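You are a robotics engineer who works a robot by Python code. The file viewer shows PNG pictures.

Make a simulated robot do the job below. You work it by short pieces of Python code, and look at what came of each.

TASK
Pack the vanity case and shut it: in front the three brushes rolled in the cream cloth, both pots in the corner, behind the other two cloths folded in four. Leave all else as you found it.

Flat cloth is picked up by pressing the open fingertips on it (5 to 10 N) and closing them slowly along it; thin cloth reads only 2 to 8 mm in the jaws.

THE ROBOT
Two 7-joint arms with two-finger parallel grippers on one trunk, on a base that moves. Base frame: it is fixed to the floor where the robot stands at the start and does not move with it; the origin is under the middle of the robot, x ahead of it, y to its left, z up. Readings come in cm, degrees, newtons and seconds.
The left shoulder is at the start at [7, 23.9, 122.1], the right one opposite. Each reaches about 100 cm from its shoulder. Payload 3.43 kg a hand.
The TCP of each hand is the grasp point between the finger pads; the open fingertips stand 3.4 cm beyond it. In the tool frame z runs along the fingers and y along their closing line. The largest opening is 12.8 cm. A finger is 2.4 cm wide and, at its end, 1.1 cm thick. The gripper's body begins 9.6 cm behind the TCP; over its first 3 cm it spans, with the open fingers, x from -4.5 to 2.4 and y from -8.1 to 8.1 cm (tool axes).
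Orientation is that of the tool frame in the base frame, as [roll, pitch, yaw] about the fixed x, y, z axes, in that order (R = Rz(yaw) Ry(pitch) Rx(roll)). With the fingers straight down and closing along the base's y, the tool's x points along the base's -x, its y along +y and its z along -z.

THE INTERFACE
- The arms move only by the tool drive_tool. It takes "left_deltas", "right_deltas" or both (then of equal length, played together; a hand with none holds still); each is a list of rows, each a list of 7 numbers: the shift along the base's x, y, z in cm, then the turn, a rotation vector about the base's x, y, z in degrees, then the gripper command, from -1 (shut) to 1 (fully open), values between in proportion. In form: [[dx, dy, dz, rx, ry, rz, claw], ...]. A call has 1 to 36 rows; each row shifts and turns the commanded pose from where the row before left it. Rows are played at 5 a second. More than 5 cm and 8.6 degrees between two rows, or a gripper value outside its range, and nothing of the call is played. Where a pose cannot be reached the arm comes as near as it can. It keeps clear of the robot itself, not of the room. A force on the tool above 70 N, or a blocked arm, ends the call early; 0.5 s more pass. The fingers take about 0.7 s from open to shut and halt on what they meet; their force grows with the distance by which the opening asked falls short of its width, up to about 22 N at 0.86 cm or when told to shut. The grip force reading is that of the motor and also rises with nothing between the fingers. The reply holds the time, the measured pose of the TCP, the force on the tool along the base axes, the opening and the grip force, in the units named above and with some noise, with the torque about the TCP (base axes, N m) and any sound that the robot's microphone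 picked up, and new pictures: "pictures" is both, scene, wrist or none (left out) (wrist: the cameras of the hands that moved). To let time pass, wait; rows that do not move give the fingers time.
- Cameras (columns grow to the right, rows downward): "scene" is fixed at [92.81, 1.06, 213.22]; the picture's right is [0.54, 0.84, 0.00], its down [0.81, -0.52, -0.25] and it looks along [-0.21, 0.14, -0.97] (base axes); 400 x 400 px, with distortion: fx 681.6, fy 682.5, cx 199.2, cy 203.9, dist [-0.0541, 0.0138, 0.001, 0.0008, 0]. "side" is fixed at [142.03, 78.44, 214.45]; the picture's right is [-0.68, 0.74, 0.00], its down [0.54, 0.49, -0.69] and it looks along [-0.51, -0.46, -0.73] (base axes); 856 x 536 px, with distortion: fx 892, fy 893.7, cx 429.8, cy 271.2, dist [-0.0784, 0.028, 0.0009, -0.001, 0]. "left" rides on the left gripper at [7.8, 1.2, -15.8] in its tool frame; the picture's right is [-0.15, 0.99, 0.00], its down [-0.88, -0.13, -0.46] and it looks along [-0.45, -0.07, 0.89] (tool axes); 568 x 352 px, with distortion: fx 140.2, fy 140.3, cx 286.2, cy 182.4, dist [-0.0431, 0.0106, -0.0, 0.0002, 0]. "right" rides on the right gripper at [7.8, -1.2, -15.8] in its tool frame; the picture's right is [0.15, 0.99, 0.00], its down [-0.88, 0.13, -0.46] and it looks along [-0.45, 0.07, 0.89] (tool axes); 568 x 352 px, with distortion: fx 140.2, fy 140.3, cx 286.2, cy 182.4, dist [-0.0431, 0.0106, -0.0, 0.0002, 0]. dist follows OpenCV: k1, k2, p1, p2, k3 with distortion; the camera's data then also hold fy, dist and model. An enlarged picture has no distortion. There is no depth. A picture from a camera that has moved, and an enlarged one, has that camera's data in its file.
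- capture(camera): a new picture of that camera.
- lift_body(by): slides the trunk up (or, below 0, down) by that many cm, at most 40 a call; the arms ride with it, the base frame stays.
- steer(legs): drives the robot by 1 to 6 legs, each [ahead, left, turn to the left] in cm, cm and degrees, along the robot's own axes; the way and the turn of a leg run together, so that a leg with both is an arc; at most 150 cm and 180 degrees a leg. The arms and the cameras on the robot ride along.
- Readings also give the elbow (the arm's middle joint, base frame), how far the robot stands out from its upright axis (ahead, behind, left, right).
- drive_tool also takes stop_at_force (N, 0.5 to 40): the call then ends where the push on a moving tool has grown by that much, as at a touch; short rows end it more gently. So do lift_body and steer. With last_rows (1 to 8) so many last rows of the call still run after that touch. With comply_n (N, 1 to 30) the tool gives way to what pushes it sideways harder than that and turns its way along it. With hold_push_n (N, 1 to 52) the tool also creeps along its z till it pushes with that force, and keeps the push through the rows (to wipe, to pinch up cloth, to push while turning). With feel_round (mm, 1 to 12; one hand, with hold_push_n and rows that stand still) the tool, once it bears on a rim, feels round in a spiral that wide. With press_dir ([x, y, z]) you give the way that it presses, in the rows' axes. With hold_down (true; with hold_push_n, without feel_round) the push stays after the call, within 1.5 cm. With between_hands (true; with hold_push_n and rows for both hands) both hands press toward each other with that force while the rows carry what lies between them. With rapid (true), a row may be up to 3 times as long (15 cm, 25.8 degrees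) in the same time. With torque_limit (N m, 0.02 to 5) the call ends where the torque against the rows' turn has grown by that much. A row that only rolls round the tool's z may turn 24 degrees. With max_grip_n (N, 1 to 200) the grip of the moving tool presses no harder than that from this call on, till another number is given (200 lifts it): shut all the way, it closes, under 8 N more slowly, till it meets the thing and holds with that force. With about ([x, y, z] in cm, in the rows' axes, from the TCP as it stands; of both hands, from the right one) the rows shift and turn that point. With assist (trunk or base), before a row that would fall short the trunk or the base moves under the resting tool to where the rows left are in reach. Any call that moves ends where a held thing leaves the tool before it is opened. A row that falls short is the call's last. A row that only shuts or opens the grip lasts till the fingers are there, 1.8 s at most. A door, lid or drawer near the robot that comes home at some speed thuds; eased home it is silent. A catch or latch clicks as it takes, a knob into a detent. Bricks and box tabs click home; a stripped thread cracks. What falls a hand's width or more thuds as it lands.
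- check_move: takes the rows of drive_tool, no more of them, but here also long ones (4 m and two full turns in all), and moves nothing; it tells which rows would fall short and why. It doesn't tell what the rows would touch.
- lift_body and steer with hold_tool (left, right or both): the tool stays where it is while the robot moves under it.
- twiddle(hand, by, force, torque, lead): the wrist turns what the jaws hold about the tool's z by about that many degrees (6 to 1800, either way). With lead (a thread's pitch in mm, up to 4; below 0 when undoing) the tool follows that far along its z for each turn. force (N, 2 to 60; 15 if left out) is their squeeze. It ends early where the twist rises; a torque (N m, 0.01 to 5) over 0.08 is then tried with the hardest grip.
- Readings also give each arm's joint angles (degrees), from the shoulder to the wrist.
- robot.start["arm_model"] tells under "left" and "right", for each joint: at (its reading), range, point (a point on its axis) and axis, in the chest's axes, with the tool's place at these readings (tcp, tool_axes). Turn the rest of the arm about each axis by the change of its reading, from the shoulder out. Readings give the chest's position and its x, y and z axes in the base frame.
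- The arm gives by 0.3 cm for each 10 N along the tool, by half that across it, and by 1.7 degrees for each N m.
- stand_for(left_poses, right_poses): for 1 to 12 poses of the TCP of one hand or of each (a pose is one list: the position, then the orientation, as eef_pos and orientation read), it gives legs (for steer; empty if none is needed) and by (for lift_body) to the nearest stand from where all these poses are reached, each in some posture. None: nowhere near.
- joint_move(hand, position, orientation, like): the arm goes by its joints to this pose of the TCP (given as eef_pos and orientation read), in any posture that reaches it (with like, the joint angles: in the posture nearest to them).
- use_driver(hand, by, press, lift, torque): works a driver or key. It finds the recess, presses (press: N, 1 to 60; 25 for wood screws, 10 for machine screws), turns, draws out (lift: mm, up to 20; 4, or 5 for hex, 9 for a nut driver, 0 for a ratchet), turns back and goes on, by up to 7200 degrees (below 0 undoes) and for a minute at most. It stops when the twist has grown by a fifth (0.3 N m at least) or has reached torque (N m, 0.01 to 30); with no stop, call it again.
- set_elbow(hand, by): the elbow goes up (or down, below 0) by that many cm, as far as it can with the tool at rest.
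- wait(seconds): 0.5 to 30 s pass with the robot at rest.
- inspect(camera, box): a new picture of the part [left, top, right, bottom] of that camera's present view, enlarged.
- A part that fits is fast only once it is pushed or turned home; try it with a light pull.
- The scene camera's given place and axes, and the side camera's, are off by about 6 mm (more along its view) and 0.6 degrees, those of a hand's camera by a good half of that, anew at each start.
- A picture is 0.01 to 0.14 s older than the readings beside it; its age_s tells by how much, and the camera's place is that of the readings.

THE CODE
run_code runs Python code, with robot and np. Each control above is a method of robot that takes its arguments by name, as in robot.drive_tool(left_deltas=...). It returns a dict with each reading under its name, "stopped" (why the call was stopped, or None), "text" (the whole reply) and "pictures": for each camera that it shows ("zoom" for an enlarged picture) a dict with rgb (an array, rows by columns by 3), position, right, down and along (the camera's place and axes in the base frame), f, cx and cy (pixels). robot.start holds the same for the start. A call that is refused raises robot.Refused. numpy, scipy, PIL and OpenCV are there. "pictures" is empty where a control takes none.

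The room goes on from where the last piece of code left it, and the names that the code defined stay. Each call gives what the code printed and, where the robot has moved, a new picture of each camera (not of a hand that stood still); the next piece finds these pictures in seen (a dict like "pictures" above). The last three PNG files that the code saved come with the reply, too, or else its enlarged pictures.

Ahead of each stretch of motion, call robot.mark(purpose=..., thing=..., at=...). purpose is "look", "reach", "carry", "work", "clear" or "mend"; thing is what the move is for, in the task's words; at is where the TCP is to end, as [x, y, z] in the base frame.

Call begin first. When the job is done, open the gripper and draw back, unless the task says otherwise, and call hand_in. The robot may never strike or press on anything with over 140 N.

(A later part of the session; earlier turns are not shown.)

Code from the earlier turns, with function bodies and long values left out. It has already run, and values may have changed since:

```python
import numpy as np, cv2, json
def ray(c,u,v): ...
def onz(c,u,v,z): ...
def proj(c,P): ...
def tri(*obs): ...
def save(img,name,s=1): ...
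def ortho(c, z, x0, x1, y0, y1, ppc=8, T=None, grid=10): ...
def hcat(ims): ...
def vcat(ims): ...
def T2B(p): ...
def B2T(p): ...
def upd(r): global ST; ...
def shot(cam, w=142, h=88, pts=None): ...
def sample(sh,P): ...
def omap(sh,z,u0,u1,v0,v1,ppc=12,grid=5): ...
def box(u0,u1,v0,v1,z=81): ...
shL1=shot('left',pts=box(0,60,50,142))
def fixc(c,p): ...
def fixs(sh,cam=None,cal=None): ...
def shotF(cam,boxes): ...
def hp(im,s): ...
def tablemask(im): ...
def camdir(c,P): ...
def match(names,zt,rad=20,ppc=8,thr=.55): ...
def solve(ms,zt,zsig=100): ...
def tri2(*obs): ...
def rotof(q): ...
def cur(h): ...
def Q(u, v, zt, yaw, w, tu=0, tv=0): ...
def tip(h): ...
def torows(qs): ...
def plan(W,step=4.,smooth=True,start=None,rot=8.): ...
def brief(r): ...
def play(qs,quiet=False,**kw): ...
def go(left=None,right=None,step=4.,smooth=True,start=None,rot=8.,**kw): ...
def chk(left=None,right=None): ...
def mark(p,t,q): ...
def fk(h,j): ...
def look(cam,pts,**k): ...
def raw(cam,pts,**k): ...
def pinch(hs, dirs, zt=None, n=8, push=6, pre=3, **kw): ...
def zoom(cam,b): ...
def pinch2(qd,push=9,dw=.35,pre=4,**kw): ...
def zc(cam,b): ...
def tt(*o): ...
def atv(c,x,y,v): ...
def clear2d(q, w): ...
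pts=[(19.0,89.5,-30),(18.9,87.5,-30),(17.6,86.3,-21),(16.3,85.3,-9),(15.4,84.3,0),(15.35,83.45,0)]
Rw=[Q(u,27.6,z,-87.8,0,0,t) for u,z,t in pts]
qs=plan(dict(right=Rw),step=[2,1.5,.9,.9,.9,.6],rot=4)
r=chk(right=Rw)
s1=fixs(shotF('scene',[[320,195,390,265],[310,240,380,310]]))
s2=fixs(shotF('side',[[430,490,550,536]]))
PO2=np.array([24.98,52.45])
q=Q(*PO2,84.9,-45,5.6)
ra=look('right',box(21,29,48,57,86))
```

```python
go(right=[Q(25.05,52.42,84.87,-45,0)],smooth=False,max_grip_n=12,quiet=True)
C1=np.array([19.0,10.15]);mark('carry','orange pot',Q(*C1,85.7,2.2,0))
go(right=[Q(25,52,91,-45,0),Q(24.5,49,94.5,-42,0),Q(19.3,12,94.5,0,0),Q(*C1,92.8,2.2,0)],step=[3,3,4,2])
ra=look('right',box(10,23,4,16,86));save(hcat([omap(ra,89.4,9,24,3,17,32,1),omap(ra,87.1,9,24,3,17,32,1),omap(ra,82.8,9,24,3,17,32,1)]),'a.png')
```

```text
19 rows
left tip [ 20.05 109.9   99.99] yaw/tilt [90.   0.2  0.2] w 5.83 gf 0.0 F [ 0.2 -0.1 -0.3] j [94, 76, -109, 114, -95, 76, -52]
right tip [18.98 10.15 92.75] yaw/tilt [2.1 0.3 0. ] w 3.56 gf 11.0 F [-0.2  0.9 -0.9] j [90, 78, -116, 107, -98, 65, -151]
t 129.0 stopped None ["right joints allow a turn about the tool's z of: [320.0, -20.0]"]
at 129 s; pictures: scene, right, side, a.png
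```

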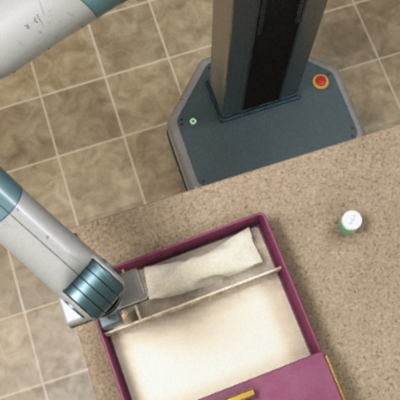

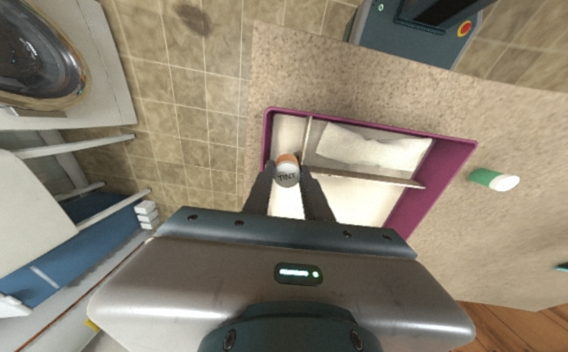

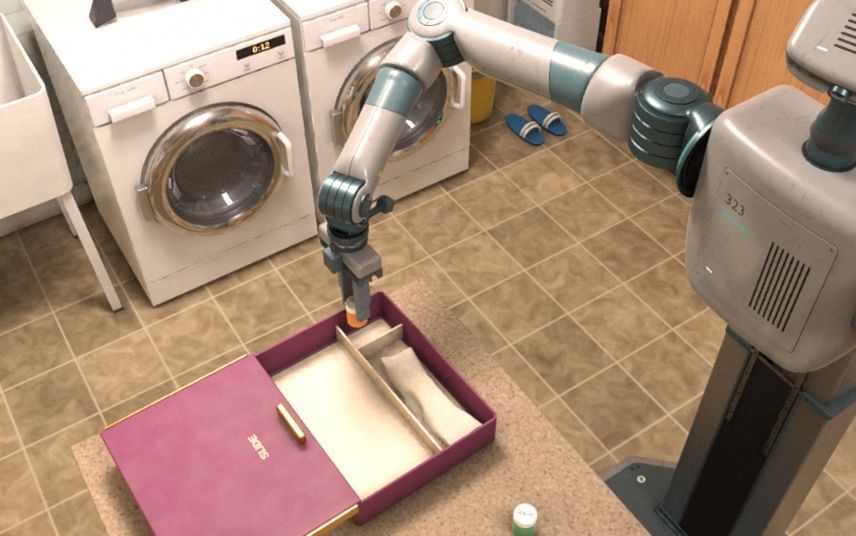

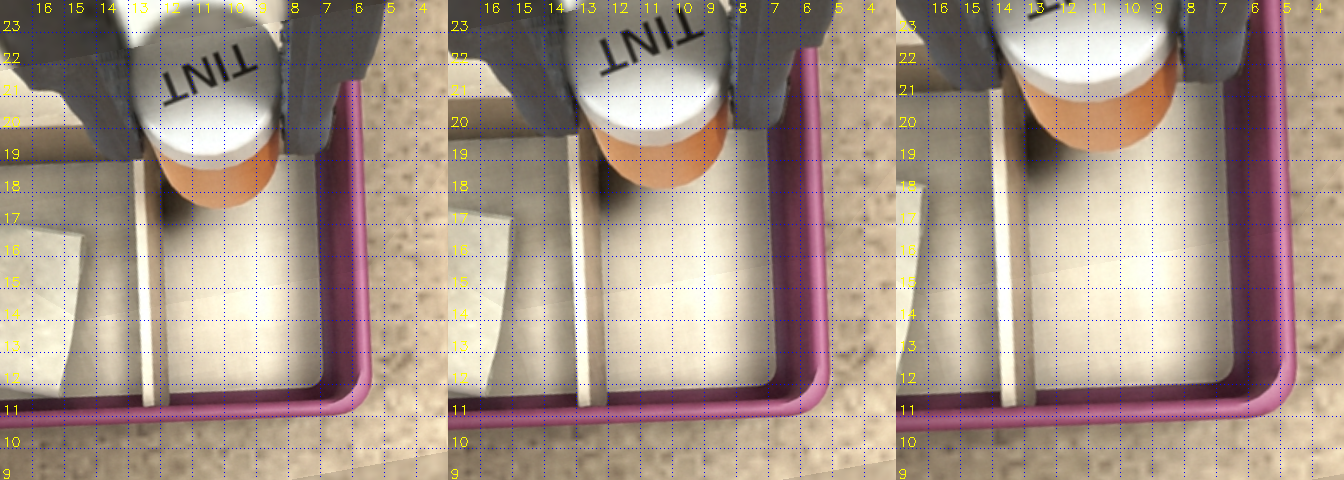

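```python
C1=np.array([18.9,9.53])
r=go(right=[Q(*C1,90.5,2.2,0),Q(*C1,86.2,2.2,0)],step=[1.5,1.6],quiet=True)
r=go(right=[Q(*C1,85.4,2.2,0)],step=.2,smooth=False,stop_at_force=3)
save(hcat([zoom('right',[226,110,346,210]),zoom('side',[320,280,430,370])]),'a.png')
```

```text
5 rows
left tip [ 20.05 109.9   99.99] yaw/tilt [90.   0.2  0.2] w 5.83 gf 0.0 F [ 0.1 -0.3 -0.3] j [94, 76, -109, 114, -96, 76, -52]
right tip [18.96  9.55 85.39] yaw/tilt [1.9 0.3 0.3] w 3.56 gf 10.8 F [ 0.4 -0.1  0.8] j [83, 73, -120, 100, -100, 54, -151]
t 132.1 stopped None ["right joints allow a turn about the tool's z of: [320.0, -20.0]"]
at 132 s; pictures: scene, right, side, a.png
```

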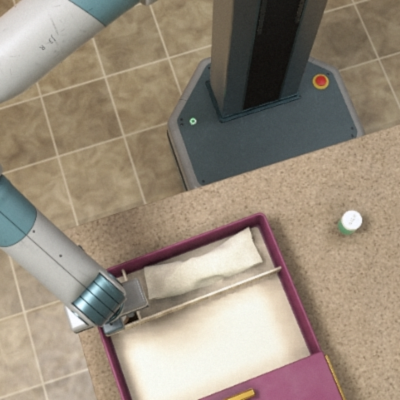

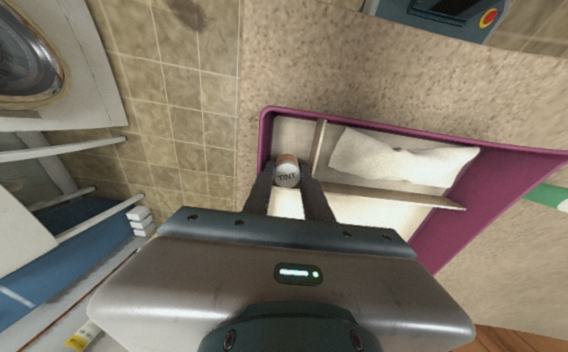

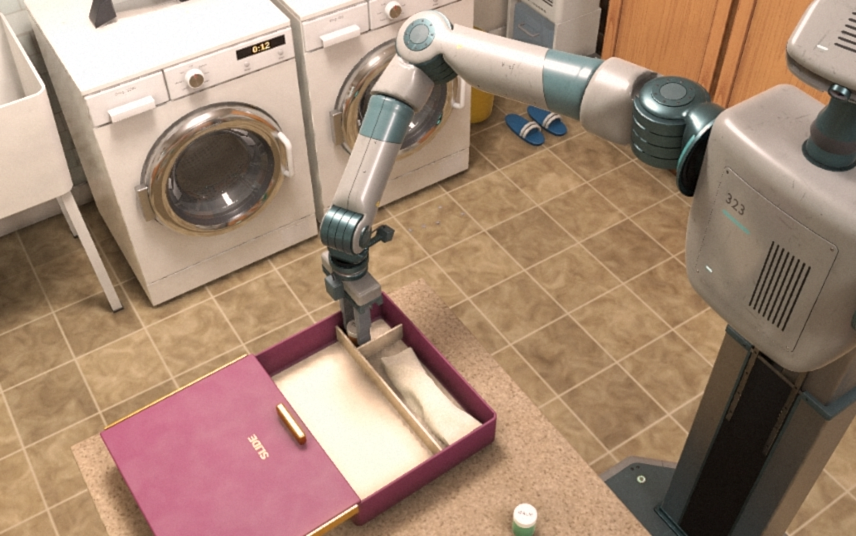

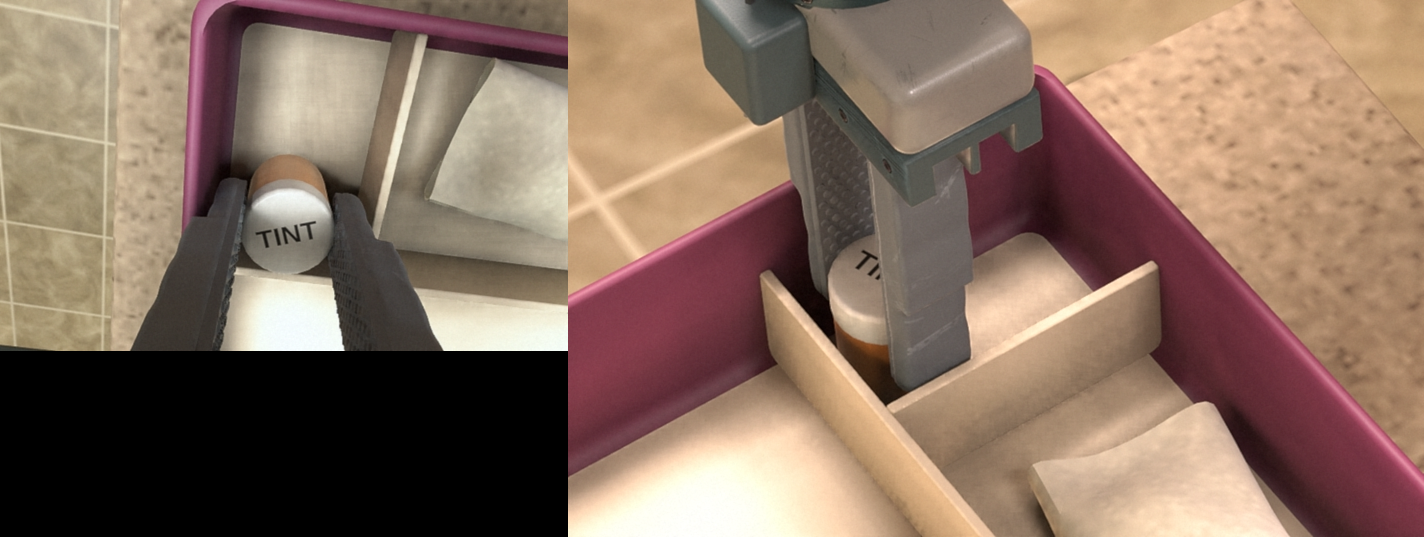

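```python
mark('clear','orange pot',Q(*C1,92,2.2,4.2))
go(right=[Q(*C1,85.28,2.2,0),Q(*C1,85.28,2.2,4.2)],smooth=False)
PG=np.array([16.15,57.12]);q=Q(*PG,84.9,-20,5.6)
go(right=[Q(*C1,91.5,2.2,4.2),Q(18.8,13,93,0,4.6)],step=[2,3],quiet=True,smooth=True)
save(zoom('right',[196,90,346,220]),'b.png',1.5)
mark('reach','green pot',q)
go(right=[Q(16.3,54,92.5,-19,5.6),Q(*PG,89,-20,5.6),q],step=[4.5,3,1.8])
ra=look('right',box(12,20,53,61,86));save(omap(ra,86.9,11,21,52,62,40,1),'a.png')
```

```text
2 rows
left tip [ 20.04 109.89  99.99] yaw/tilt [90.   0.2  0.2] w 5.83 gf 0.1 F [-0.   0.1 -0.3] j [94, 76, -109, 114, -96, 76, -52]
right tip [18.84  9.45 85.24] yaw/tilt [ 2.1 -0.2 -0. ] w 4.19 gf 0.0 F [-0.4 -0.2  0.7] j [83, 73, -120, 101, -101, 54, -150]
t 133.1 stopped None ["right joints allow a turn about the tool's z of: [320.0, -20.0]"]
17 rows
left tip [ 20.04 110.02  99.94] yaw/tilt [90.   0.1  0.2] w 5.83 gf 0.0 F [0.1 0.4 0.3] j [94, 76, -109, 114, -96, 76, -52]
right tip [16.15 57.2  84.91] yaw/tilt [-20.3   0.3  -0.1] w 5.67 gf 0.0 F [0.7 0.1 1.2] j [74, 22, -112, 114, -116, 72, -60]
t 139.0 stopped None ["right joints allow a turn about the tool's z of: [260.0, -130.0]"]
at 139 s; pictures: scene, right, side, b.png, a.png
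```

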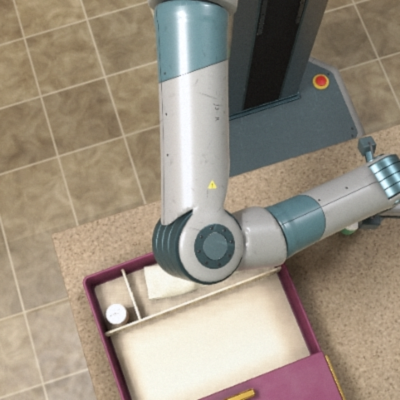

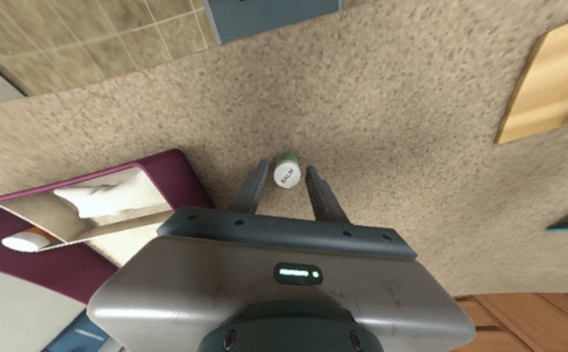

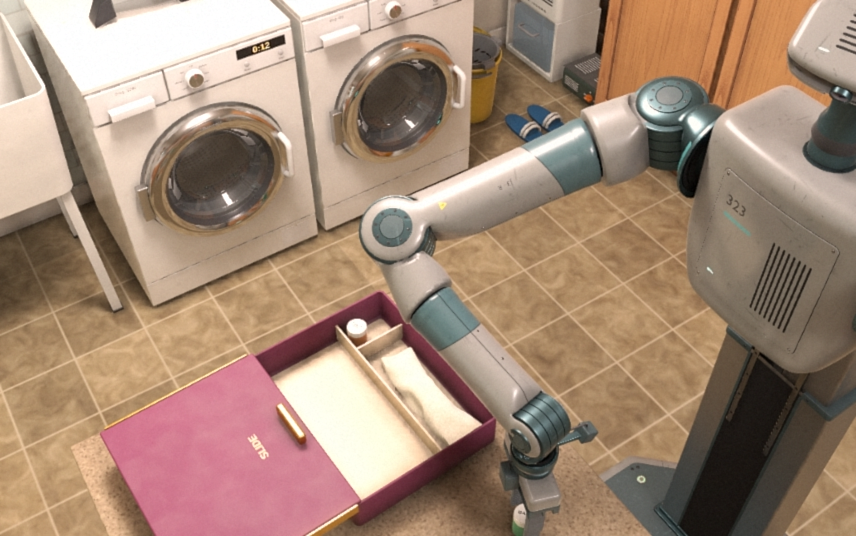

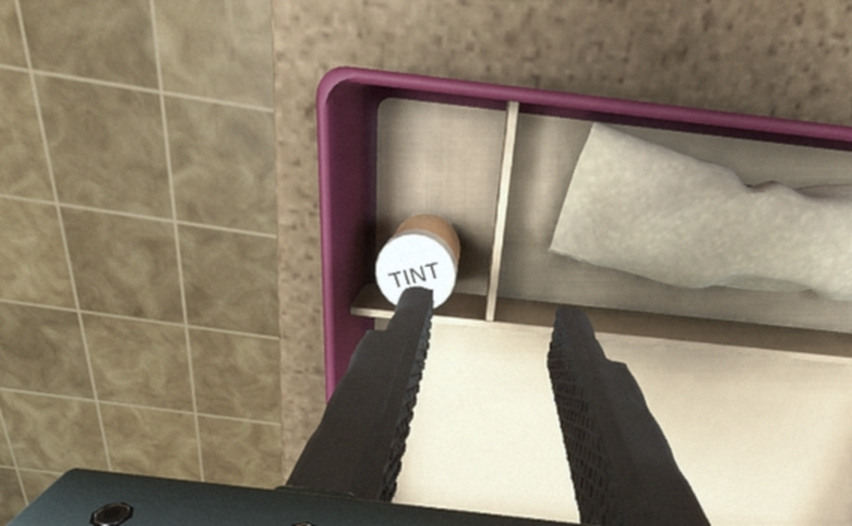

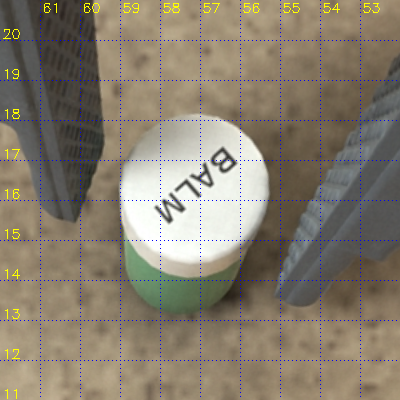

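```python
go(right=[Q(16.2,57.13,84.9,-20,0)],smooth=False,max_grip_n=12,quiet=True)
C2=np.array([14.3,9.35]);mark('carry','green pot',Q(*C2,85.4,2.2,0))
r=go(right=[Q(16,56,91,-20,0),Q(15.8,50,94.5,-17,0),Q(14.4,12,94.5,1,0),Q(*C2,92.6,2.2,0),Q(*C2,89,2.2,0),Q(*C2,85.4,2.2,0)],step=[3,3,4,2,1.5,1.1])
save(hcat([zoom('right',[226,110,346,210]),zoom('side',[320,280,430,370])]),'a.png')
```

```text
27 rows
left tip [ 20.05 109.9   99.99] yaw/tilt [90.   0.2  0.2] w 5.83 gf 0.0 F [0.  0.7 0.9] j [94, 76, -109, 114, -96, 76, -52]
right tip [14.29  9.33 85.44] yaw/tilt [ 2.2  0.  -0.1] w 3.56 gf 10.7 F [-0.6 -0.5 -0.1] j [84, 78, -122, 107, -105, 54, -148]
t 146.1 stopped None ["right joints allow a turn about the tool's z of: [320.0, -20.0]"]
at 146 s; pictures: scene, right, side, a.png
```

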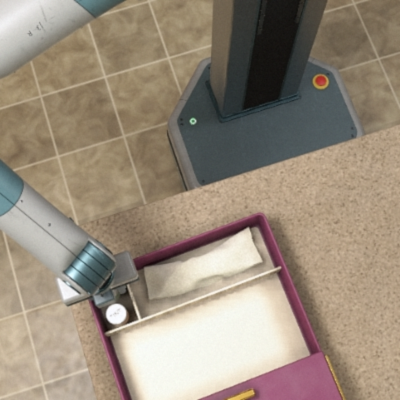

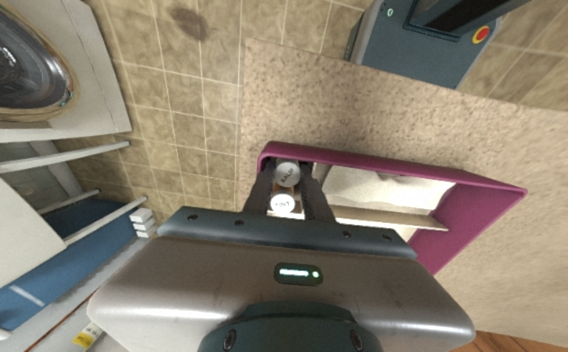

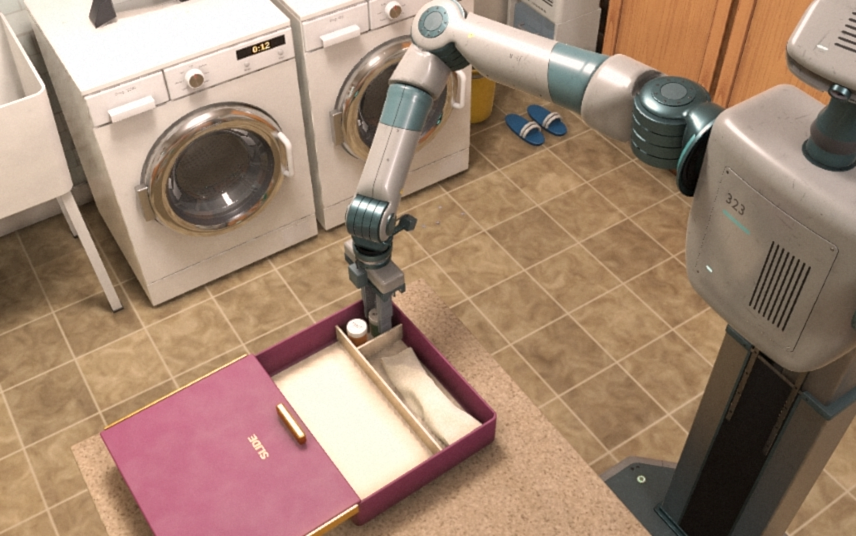

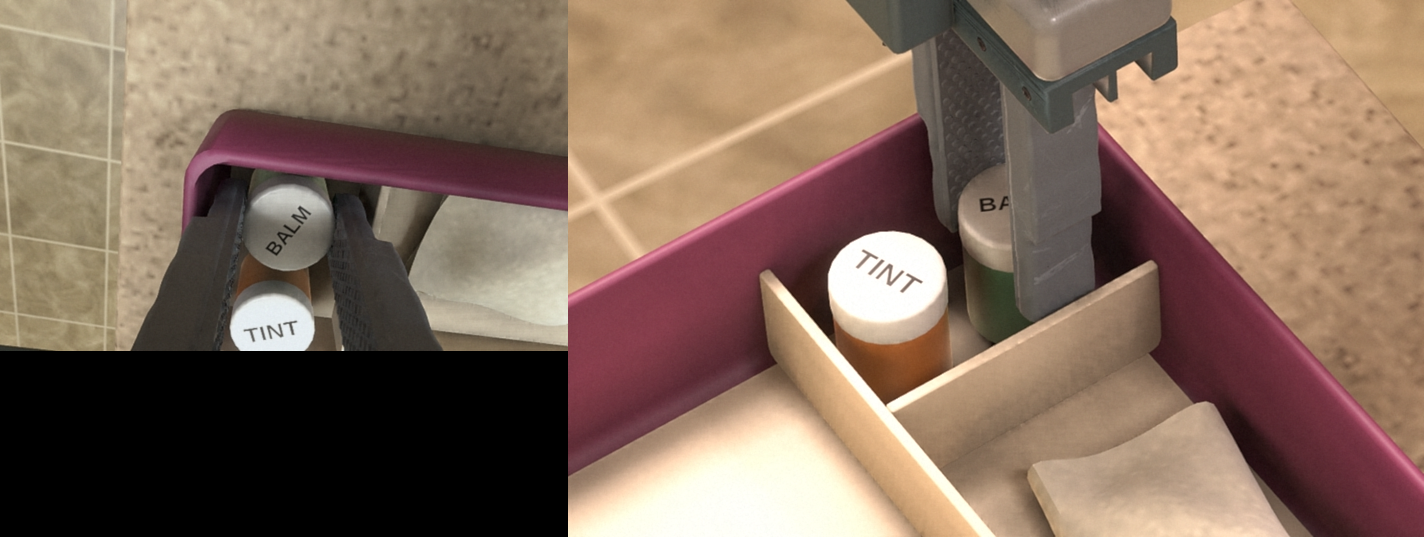

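```python
mark('clear','green pot',Q(*C2,93,2.2,4.2))
go(right=[Q(*C2,85.3,2.2,0),Q(*C2,85.3,2.2,4.2)],smooth=False,quiet=True)
go(right=[Q(*C2,91.5,2.2,4.2),Q(15,11,95,0,4.6)],step=[2,3])
lc2=look('left',box(0,50,105,140,83),w=100,h=62)
l1=fixs(shL1)
save(hcat([omap(l1,82.5,2,49,107,140,20,2),omap(lc2,82.5,2,49,107,140,20,2)]),'a.png')
save(vcat([zoom('left',[190,140,290,230]),zoom('left',[270,140,360,230])]),'b.png',1.6)
```

```text
8 rows
left tip [ 20.04 109.9   99.99] yaw/tilt [90.   0.2  0.2] w 5.83 gf 0.0 F [0.1 0.5 0.7] j [94, 76, -109, 114, -96, 76, -52]
right tip [15.03 10.99 94.96] yaw/tilt [ 0.   0.  -0.1] w 4.46 gf 0.1 F [-0.3 -0.4 -0.9] j [91, 83, -115, 115, -101, 69, -146]
t 149.0 stopped None ["right joints allow a turn about the tool's z of: [310.0, -20.0]"]
at 149 s; pictures: scene, right, side, a.png, b.png
```

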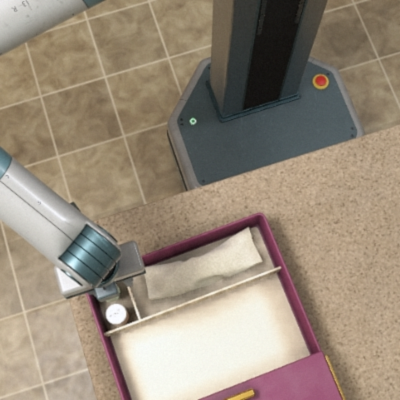

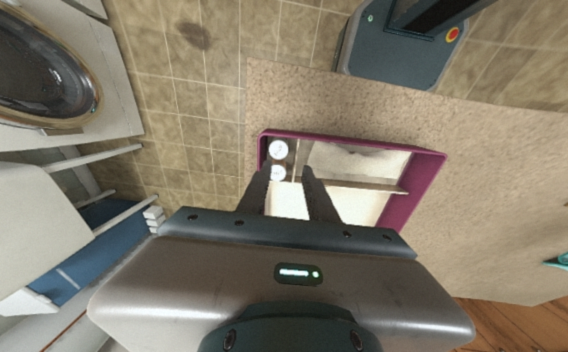

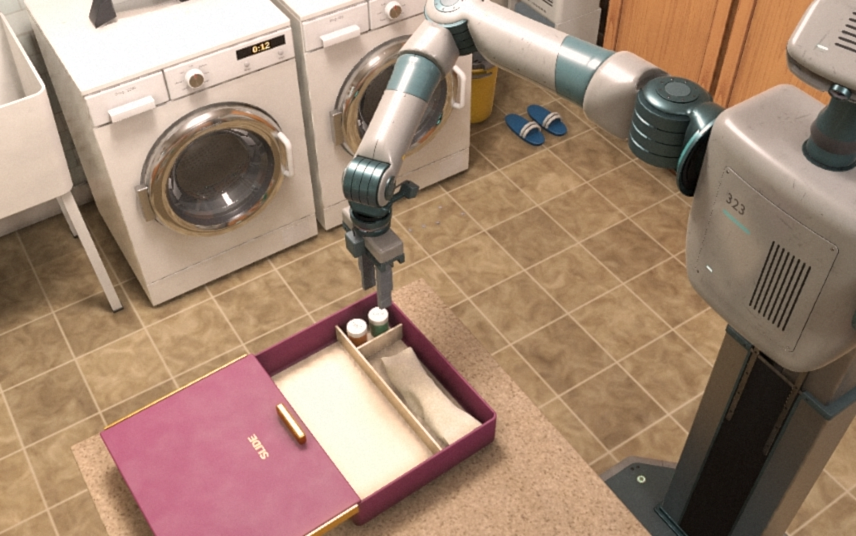

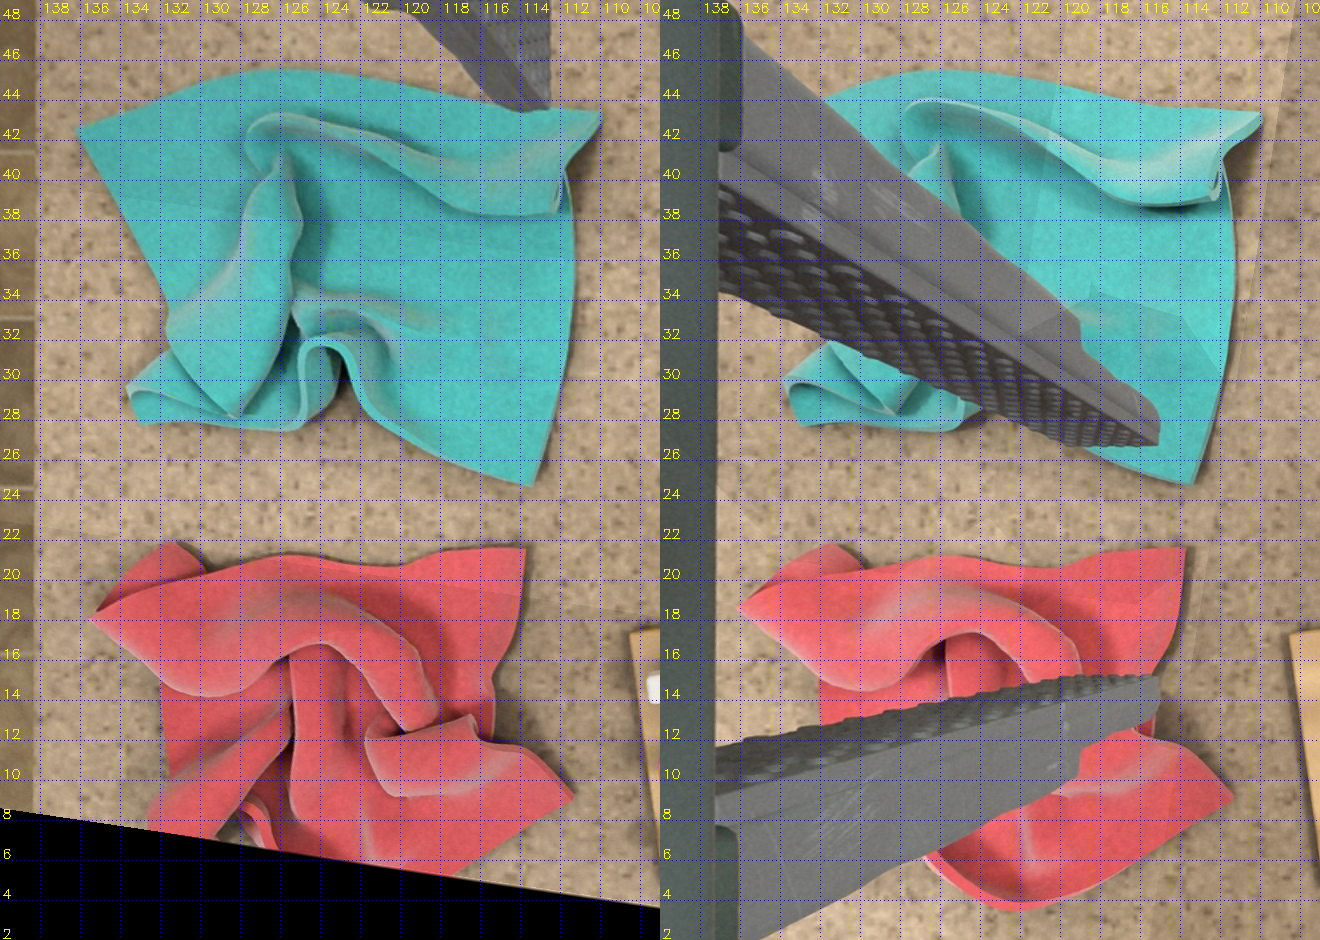

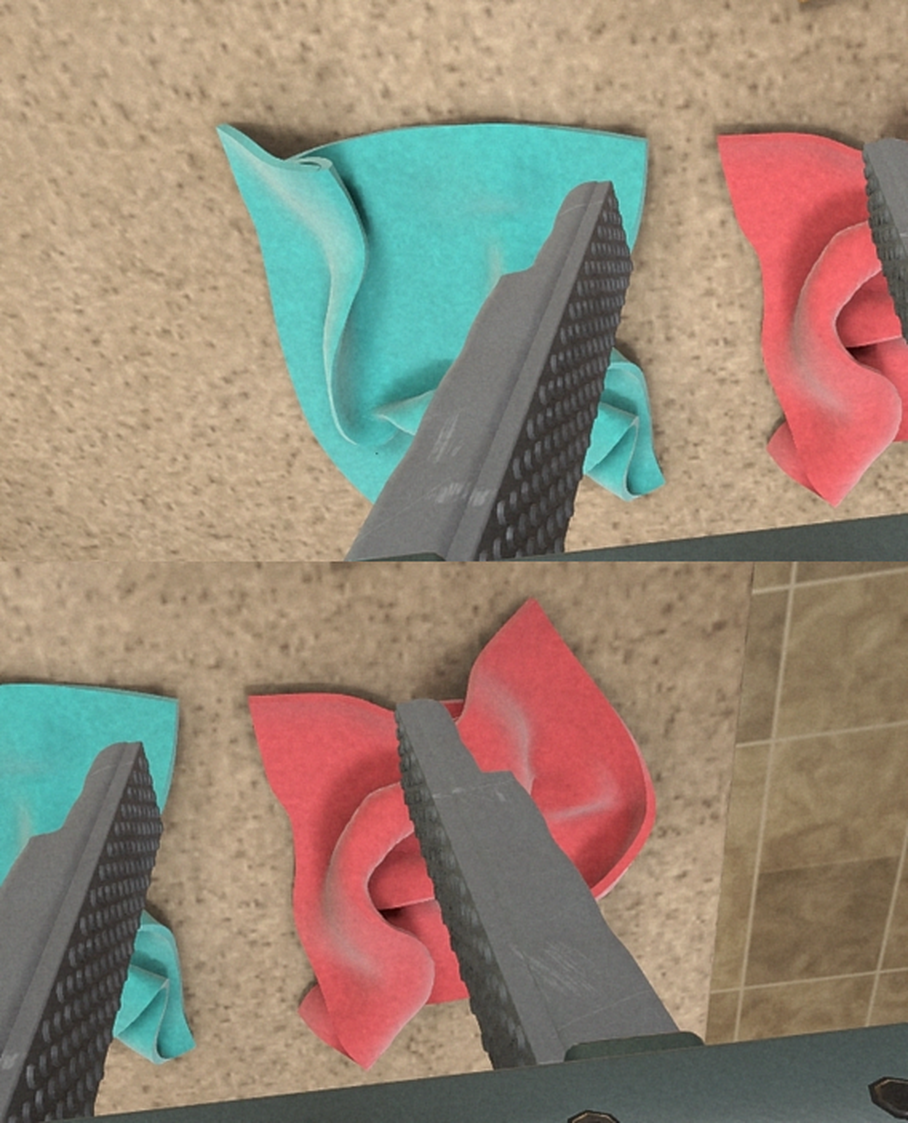

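```python
mark('reach','teal cloth',Q(26,116,90,0,4.4))
r=upd(robot.steer(legs=[[0,38,0]],hold_tool='left'));brief(r);print(B2T([*r['robot x, y, heading'][:2],0]),r['robot x, y, heading'],r['chest position'])
Lw=[Q(34,111,96,150,4.4),Q(42.2,113.5,90,180,4.4)];Rw=[Q(20,95,96,-5,4.4),Q(26,116,90,-12,4.4)]
chk(left=Lw+[Q(42.2,113.5,82,180,4.4),Q(45,113.5,113,180,0)],right=Rw+[Q(26,116,82,-12,4.4),Q(21,113.5,113,0,0)])
```

```text
left tip [ 19.99 110.23  99.94] yaw/tilt [90.1  0.2  0.3] w 5.83 gf 0.1 F [-0.4  0.4 -0.5] j [90, 30, -105, 121, -98, 78, 2]
right tip [15.01 49.32 94.94] yaw/tilt [ 0.1  0.  -0.1] w 4.46 gf 0.0 F [ 0.  -0.1  0.4] j [95, 83, -119, 116, -100, 68, -146]
t 157.1 stopped None []
[-28.24 100.34   0.  ] [49.53, 95.4, -13.9] [50.14, 95.36, 136.0]
every row is in reach
at 157 s; pictures: scene, right, left, side
```

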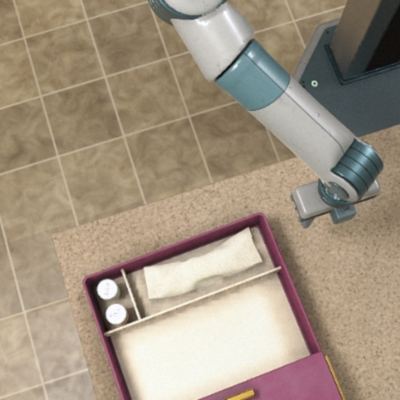

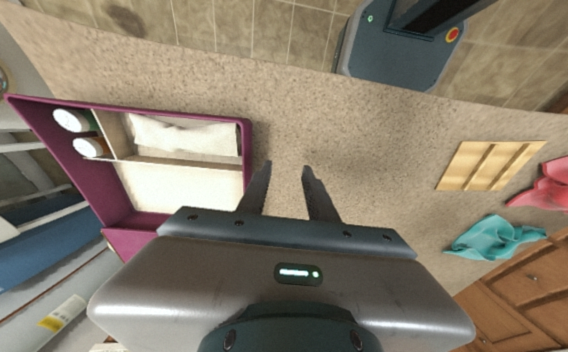

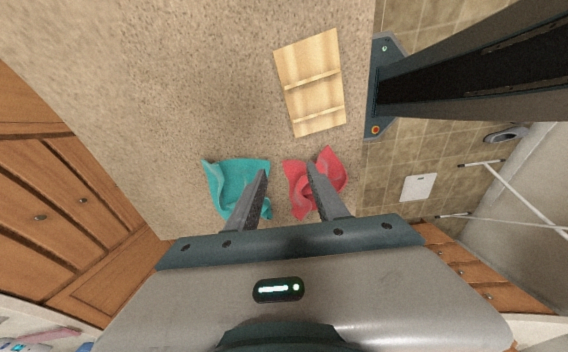

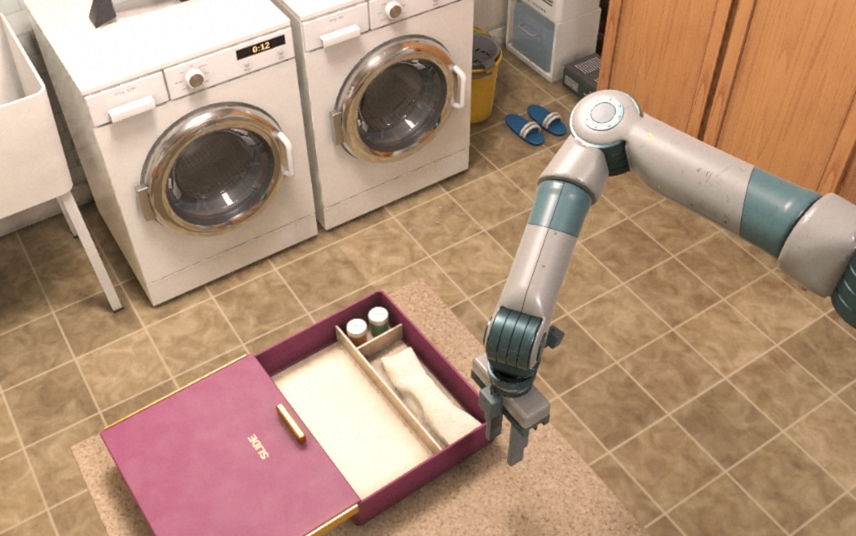

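```python
for u in(28,30,32,35,38):
    print(u,end=' ');chk(left=Lw+[Q(42.2,113.5,82,180,4.4)],right=[Rw[0],Q(u-4,116,90,-12,4.4),Q(u,116,82,-12,4.4)])
```

```text
28 every row is in reach
30 every row is in reach
32 left hand would fall short: row 3 (row 3: the arm would meet the other arm; short by 0.8 cm and 0.0 degrees; another posture of the arm reaches the last pose; with assist the robot looks for a place from which the rows are in reach)
35 left hand would fall short: row 3 (row 3: the arm would meet the other arm; short by 6.7 cm and 0.0 degrees; another posture of the arm reaches the last pose; with assist the robot looks for a place from which the rows are in reach)
right hand would fall short: row 3 (row 3: the arm would meet the other arm; short by 1.4 cm and 0.0 degrees; the last pose is in reach with the trunk moved by -10.0 cm; with assist the robot looks for a place from which the rows are in reach)
38 left hand would fall short: row 3 (row 3: the arm would meet the other arm; short by 6.9 cm and 0.0 degrees; another posture of the arm reaches the last pose; with assist the robot looks for a place from which the rows are in reach)
right hand would fall short: row 2, 3 (row 2: the arm would meet the other arm; short by 4.9 cm and 1.0 degrees; the last pose is in reach with the trunk moved by -5.0 cm; with assist the robot looks for a place from which the rows are in reach)
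at 157 s; pictures: scene, side
```

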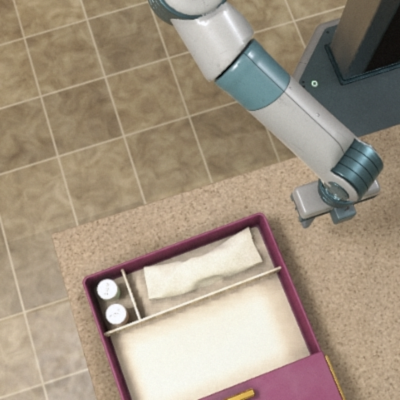

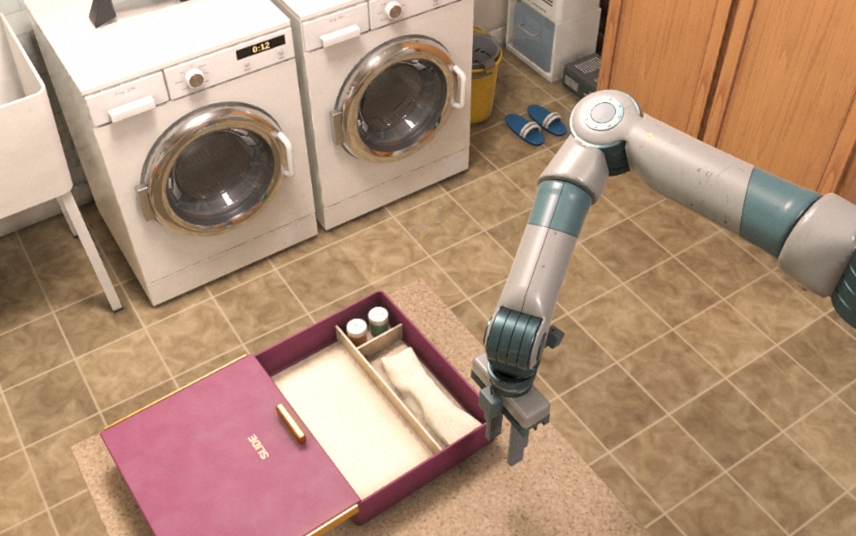

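```python
Lw=[Q(34,111,97,140,4.4),Q(42.3,113.5,89,180,4.4)];Rw=[Q(20,88,96,-8,4.4),Q(27.2,116,89,-18,4.4)]
go(left=Lw,right=Rw,step=4.5)
la=look('left',box(22,47,106,138,83));ra=look('right',box(22,47,106,138,83))
save(hcat([omap(la,82.5,21,48,106,130,28,1),omap(ra,82.5,21,48,106,130,28,1)]),'a.png')
```

```text
18 rows
left tip [ 42.37 113.65  88.9 ] yaw/tilt [179.7   0.2   0.2] w 4.62 gf 0.1 F [-0.7 -0.6 -0.3] j [78, 20, -100, 69, -96, 72, 51]
right tip [ 27.28 115.99  89.05] yaw/tilt [-18.1  -0.3  -0.1] w 4.46 gf 0.2 F [ 0.5 -0.4 -0.4] j [78, -6, -105, 75, -99, 74, -78]
t 162.2 stopped None ["left joints allow a turn about the tool's z of: [220.0, -120.0]", "right joints allow a turn about the tool's z of: [270.0, -90.0]"]
at 162 s; pictures: scene, right, left, side, a.png
```

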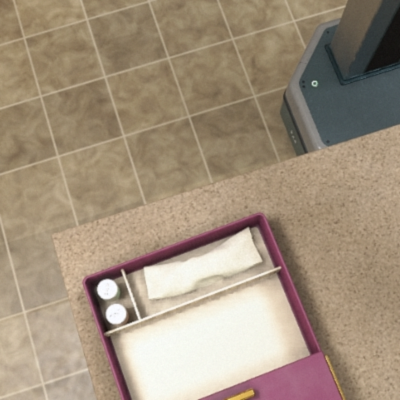

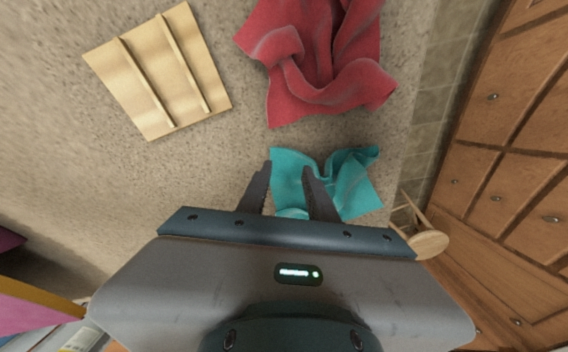

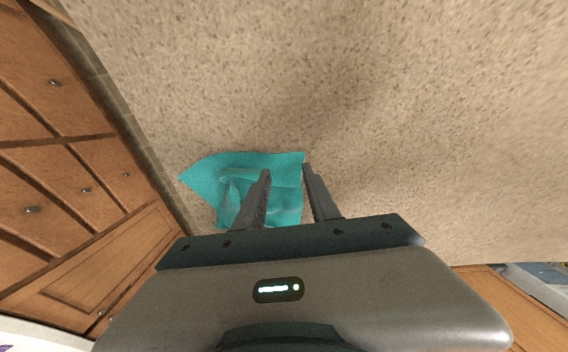

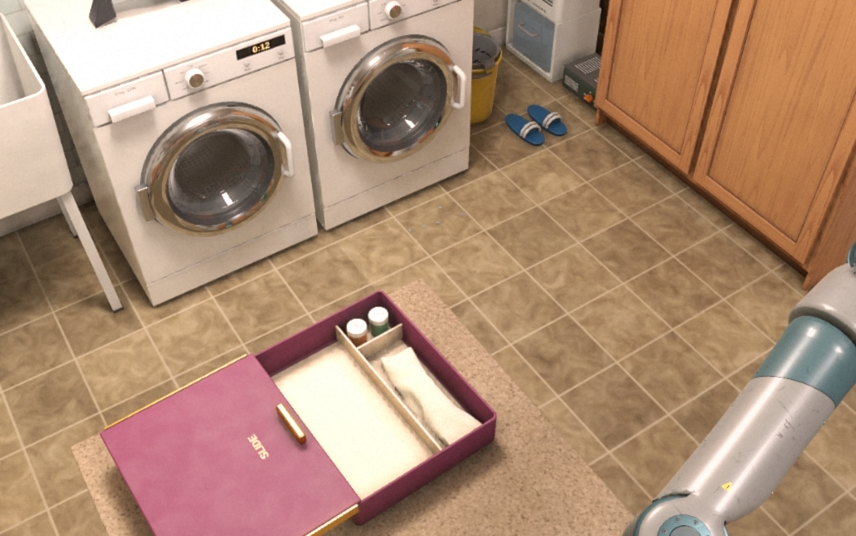

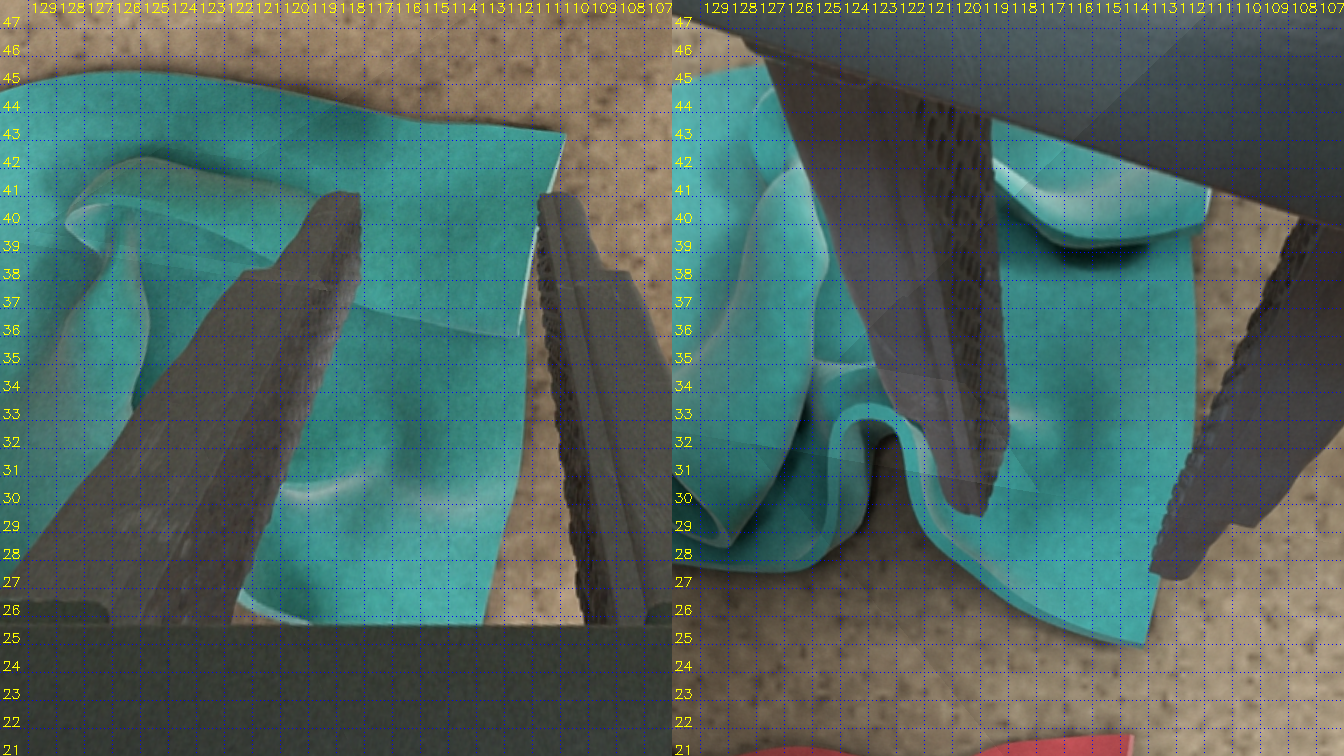

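```python
ql,qr=Q(42.4,113.5,82.3,175,4.4),Q(27.5,115.8,82.3,-18,4.4)
up=lambda q,d:q+np.array([0,0,d,0,0,0,0])
go(left=[up(ql,3),up(ql,.6)],right=[up(qr,3),up(qr,.6)],step=[2.5,1.2])
mark('work','teal cloth',qr)
pinch2(dict(left=ql,right=qr),dw=.4,max_grip_n=200)
save(hcat([zoom('left',[216,120,356,220]),zoom('right',[216,120,356,220])]),'b.png',1.2)
```

```text
6 rows
left tip [ 42.35 113.53  82.94] yaw/tilt [175.4  -0.2  -0.3] w 4.62 gf 0.0 F [-0.5  0.4  0.5] j [73, 18, -101, 63, -98, 68, 44]
right tip [ 27.43 115.82  82.87] yaw/tilt [-18.1   0.1  -0. ] w 4.46 gf 0.2 F [-0.5 -0.2  1.1] j [72, -7, -108, 69, -102, 70, -81]
t 163.7 stopped None ["left joints allow a turn about the tool's z of: [210.0, -130.0]", "right joints allow a turn about the tool's z of: [280.0, -90.0]"]
16 rows
left tip [ 42.5  113.57  82.39] yaw/tilt [174.9   0.2   0.2] w 0.71 gf 7.4 F [-0.3  1.6  9.1] j [72, 16, -101, 60, -98, 68, 42]
right tip [ 27.51 115.96  82.37] yaw/tilt [-17.6   0.1  -0. ] w 0.65 gf 7.2 F [-0.2  1.9  9.5] j [72, -8, -108, 67, -102, 69, -82]
t 172.1 stopped None ["left joints allow a turn about the tool's z of: [210.0, -130.0]", "right joints allow a turn about the tool's z of: [280.0, -90.0]"]
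at 172 s; pictures: scene, right, left, side, b.png
```

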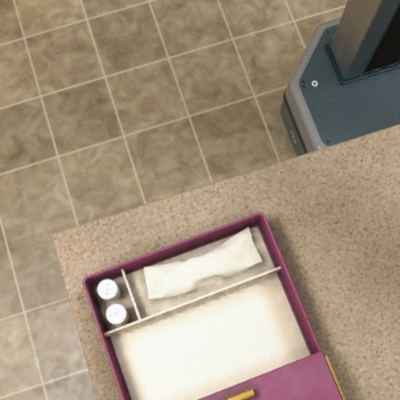

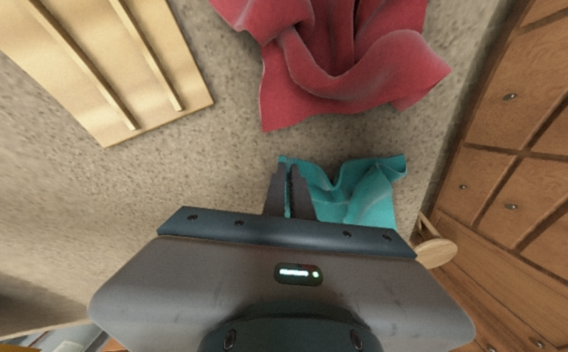

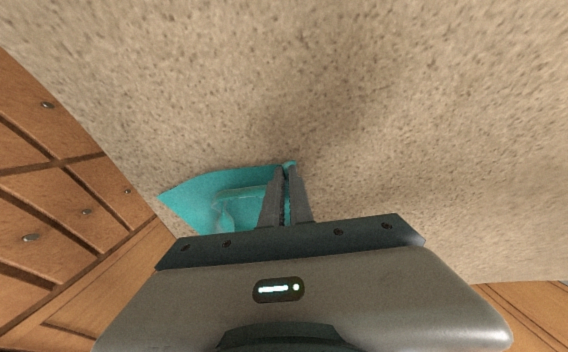

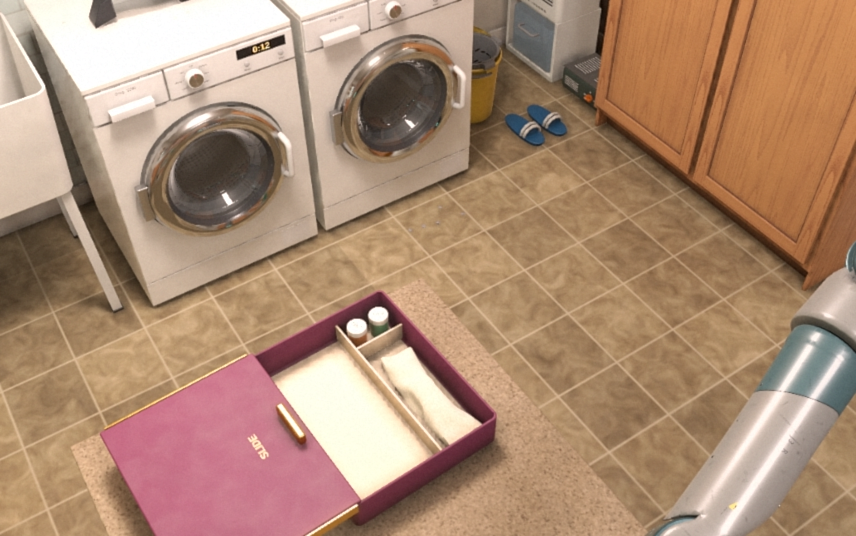

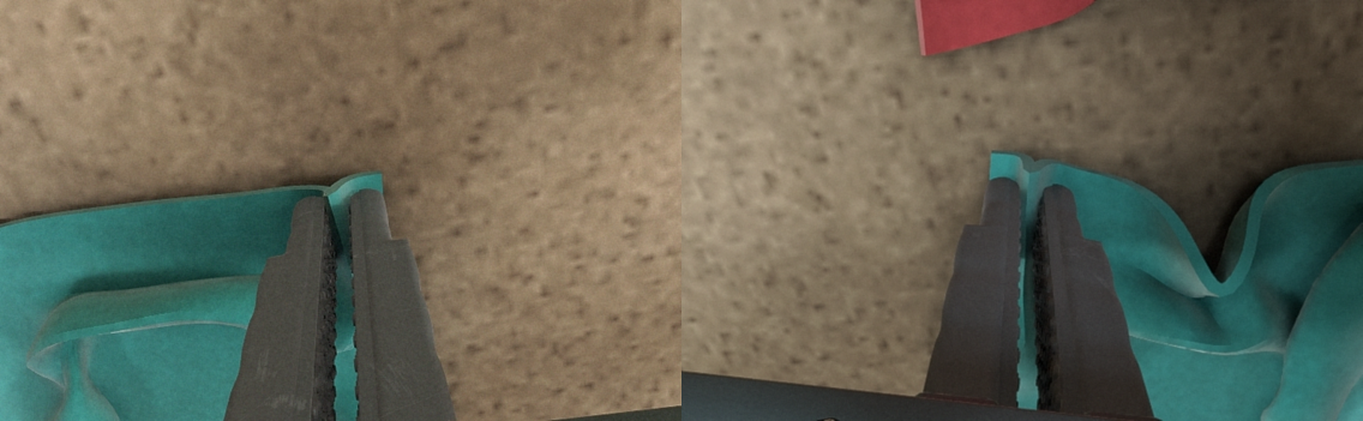

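```python
mark('carry','teal cloth',Q(20,112,112,0,0))
go(left=[Q(43.5,114.5,92,178,0),Q(43,114.5,103,180,0),Q(41.5,112,112,180,0)],right=[Q(25,115,92,-8,0),Q(22.3,114.5,103,0,0),Q(20,112,112,0,0)],step=[2,2.5,2.5])
save(hcat([zoom('left',[176,110,396,250]),zoom('right',[176,110,396,250])]),'b.png',1.2)
```

```text
16 rows
left tip [ 41.33 111.87 111.53] yaw/tilt [179.8  -0.1   0.1] w 0.62 gf 6.2 F [-0.4  0.5 -0.6] j [94, 23, -93, 80, -86, 90, 56]
right tip [ 20.05 111.83 111.59] yaw/tilt [-0.4 -0.  -0.1] w 0.47 gf 22.3 F [-0.2  0.  -0.7] j [97, 3, -93, 102, -84, 86, -80]
t 176.5 stopped None ["left joints allow a turn about the tool's z of: [220.0, -120.0]", "right joints allow a turn about the tool's z of: [280.0, -90.0]"]
at 177 s; pictures: scene, right, left, side, b.png
```

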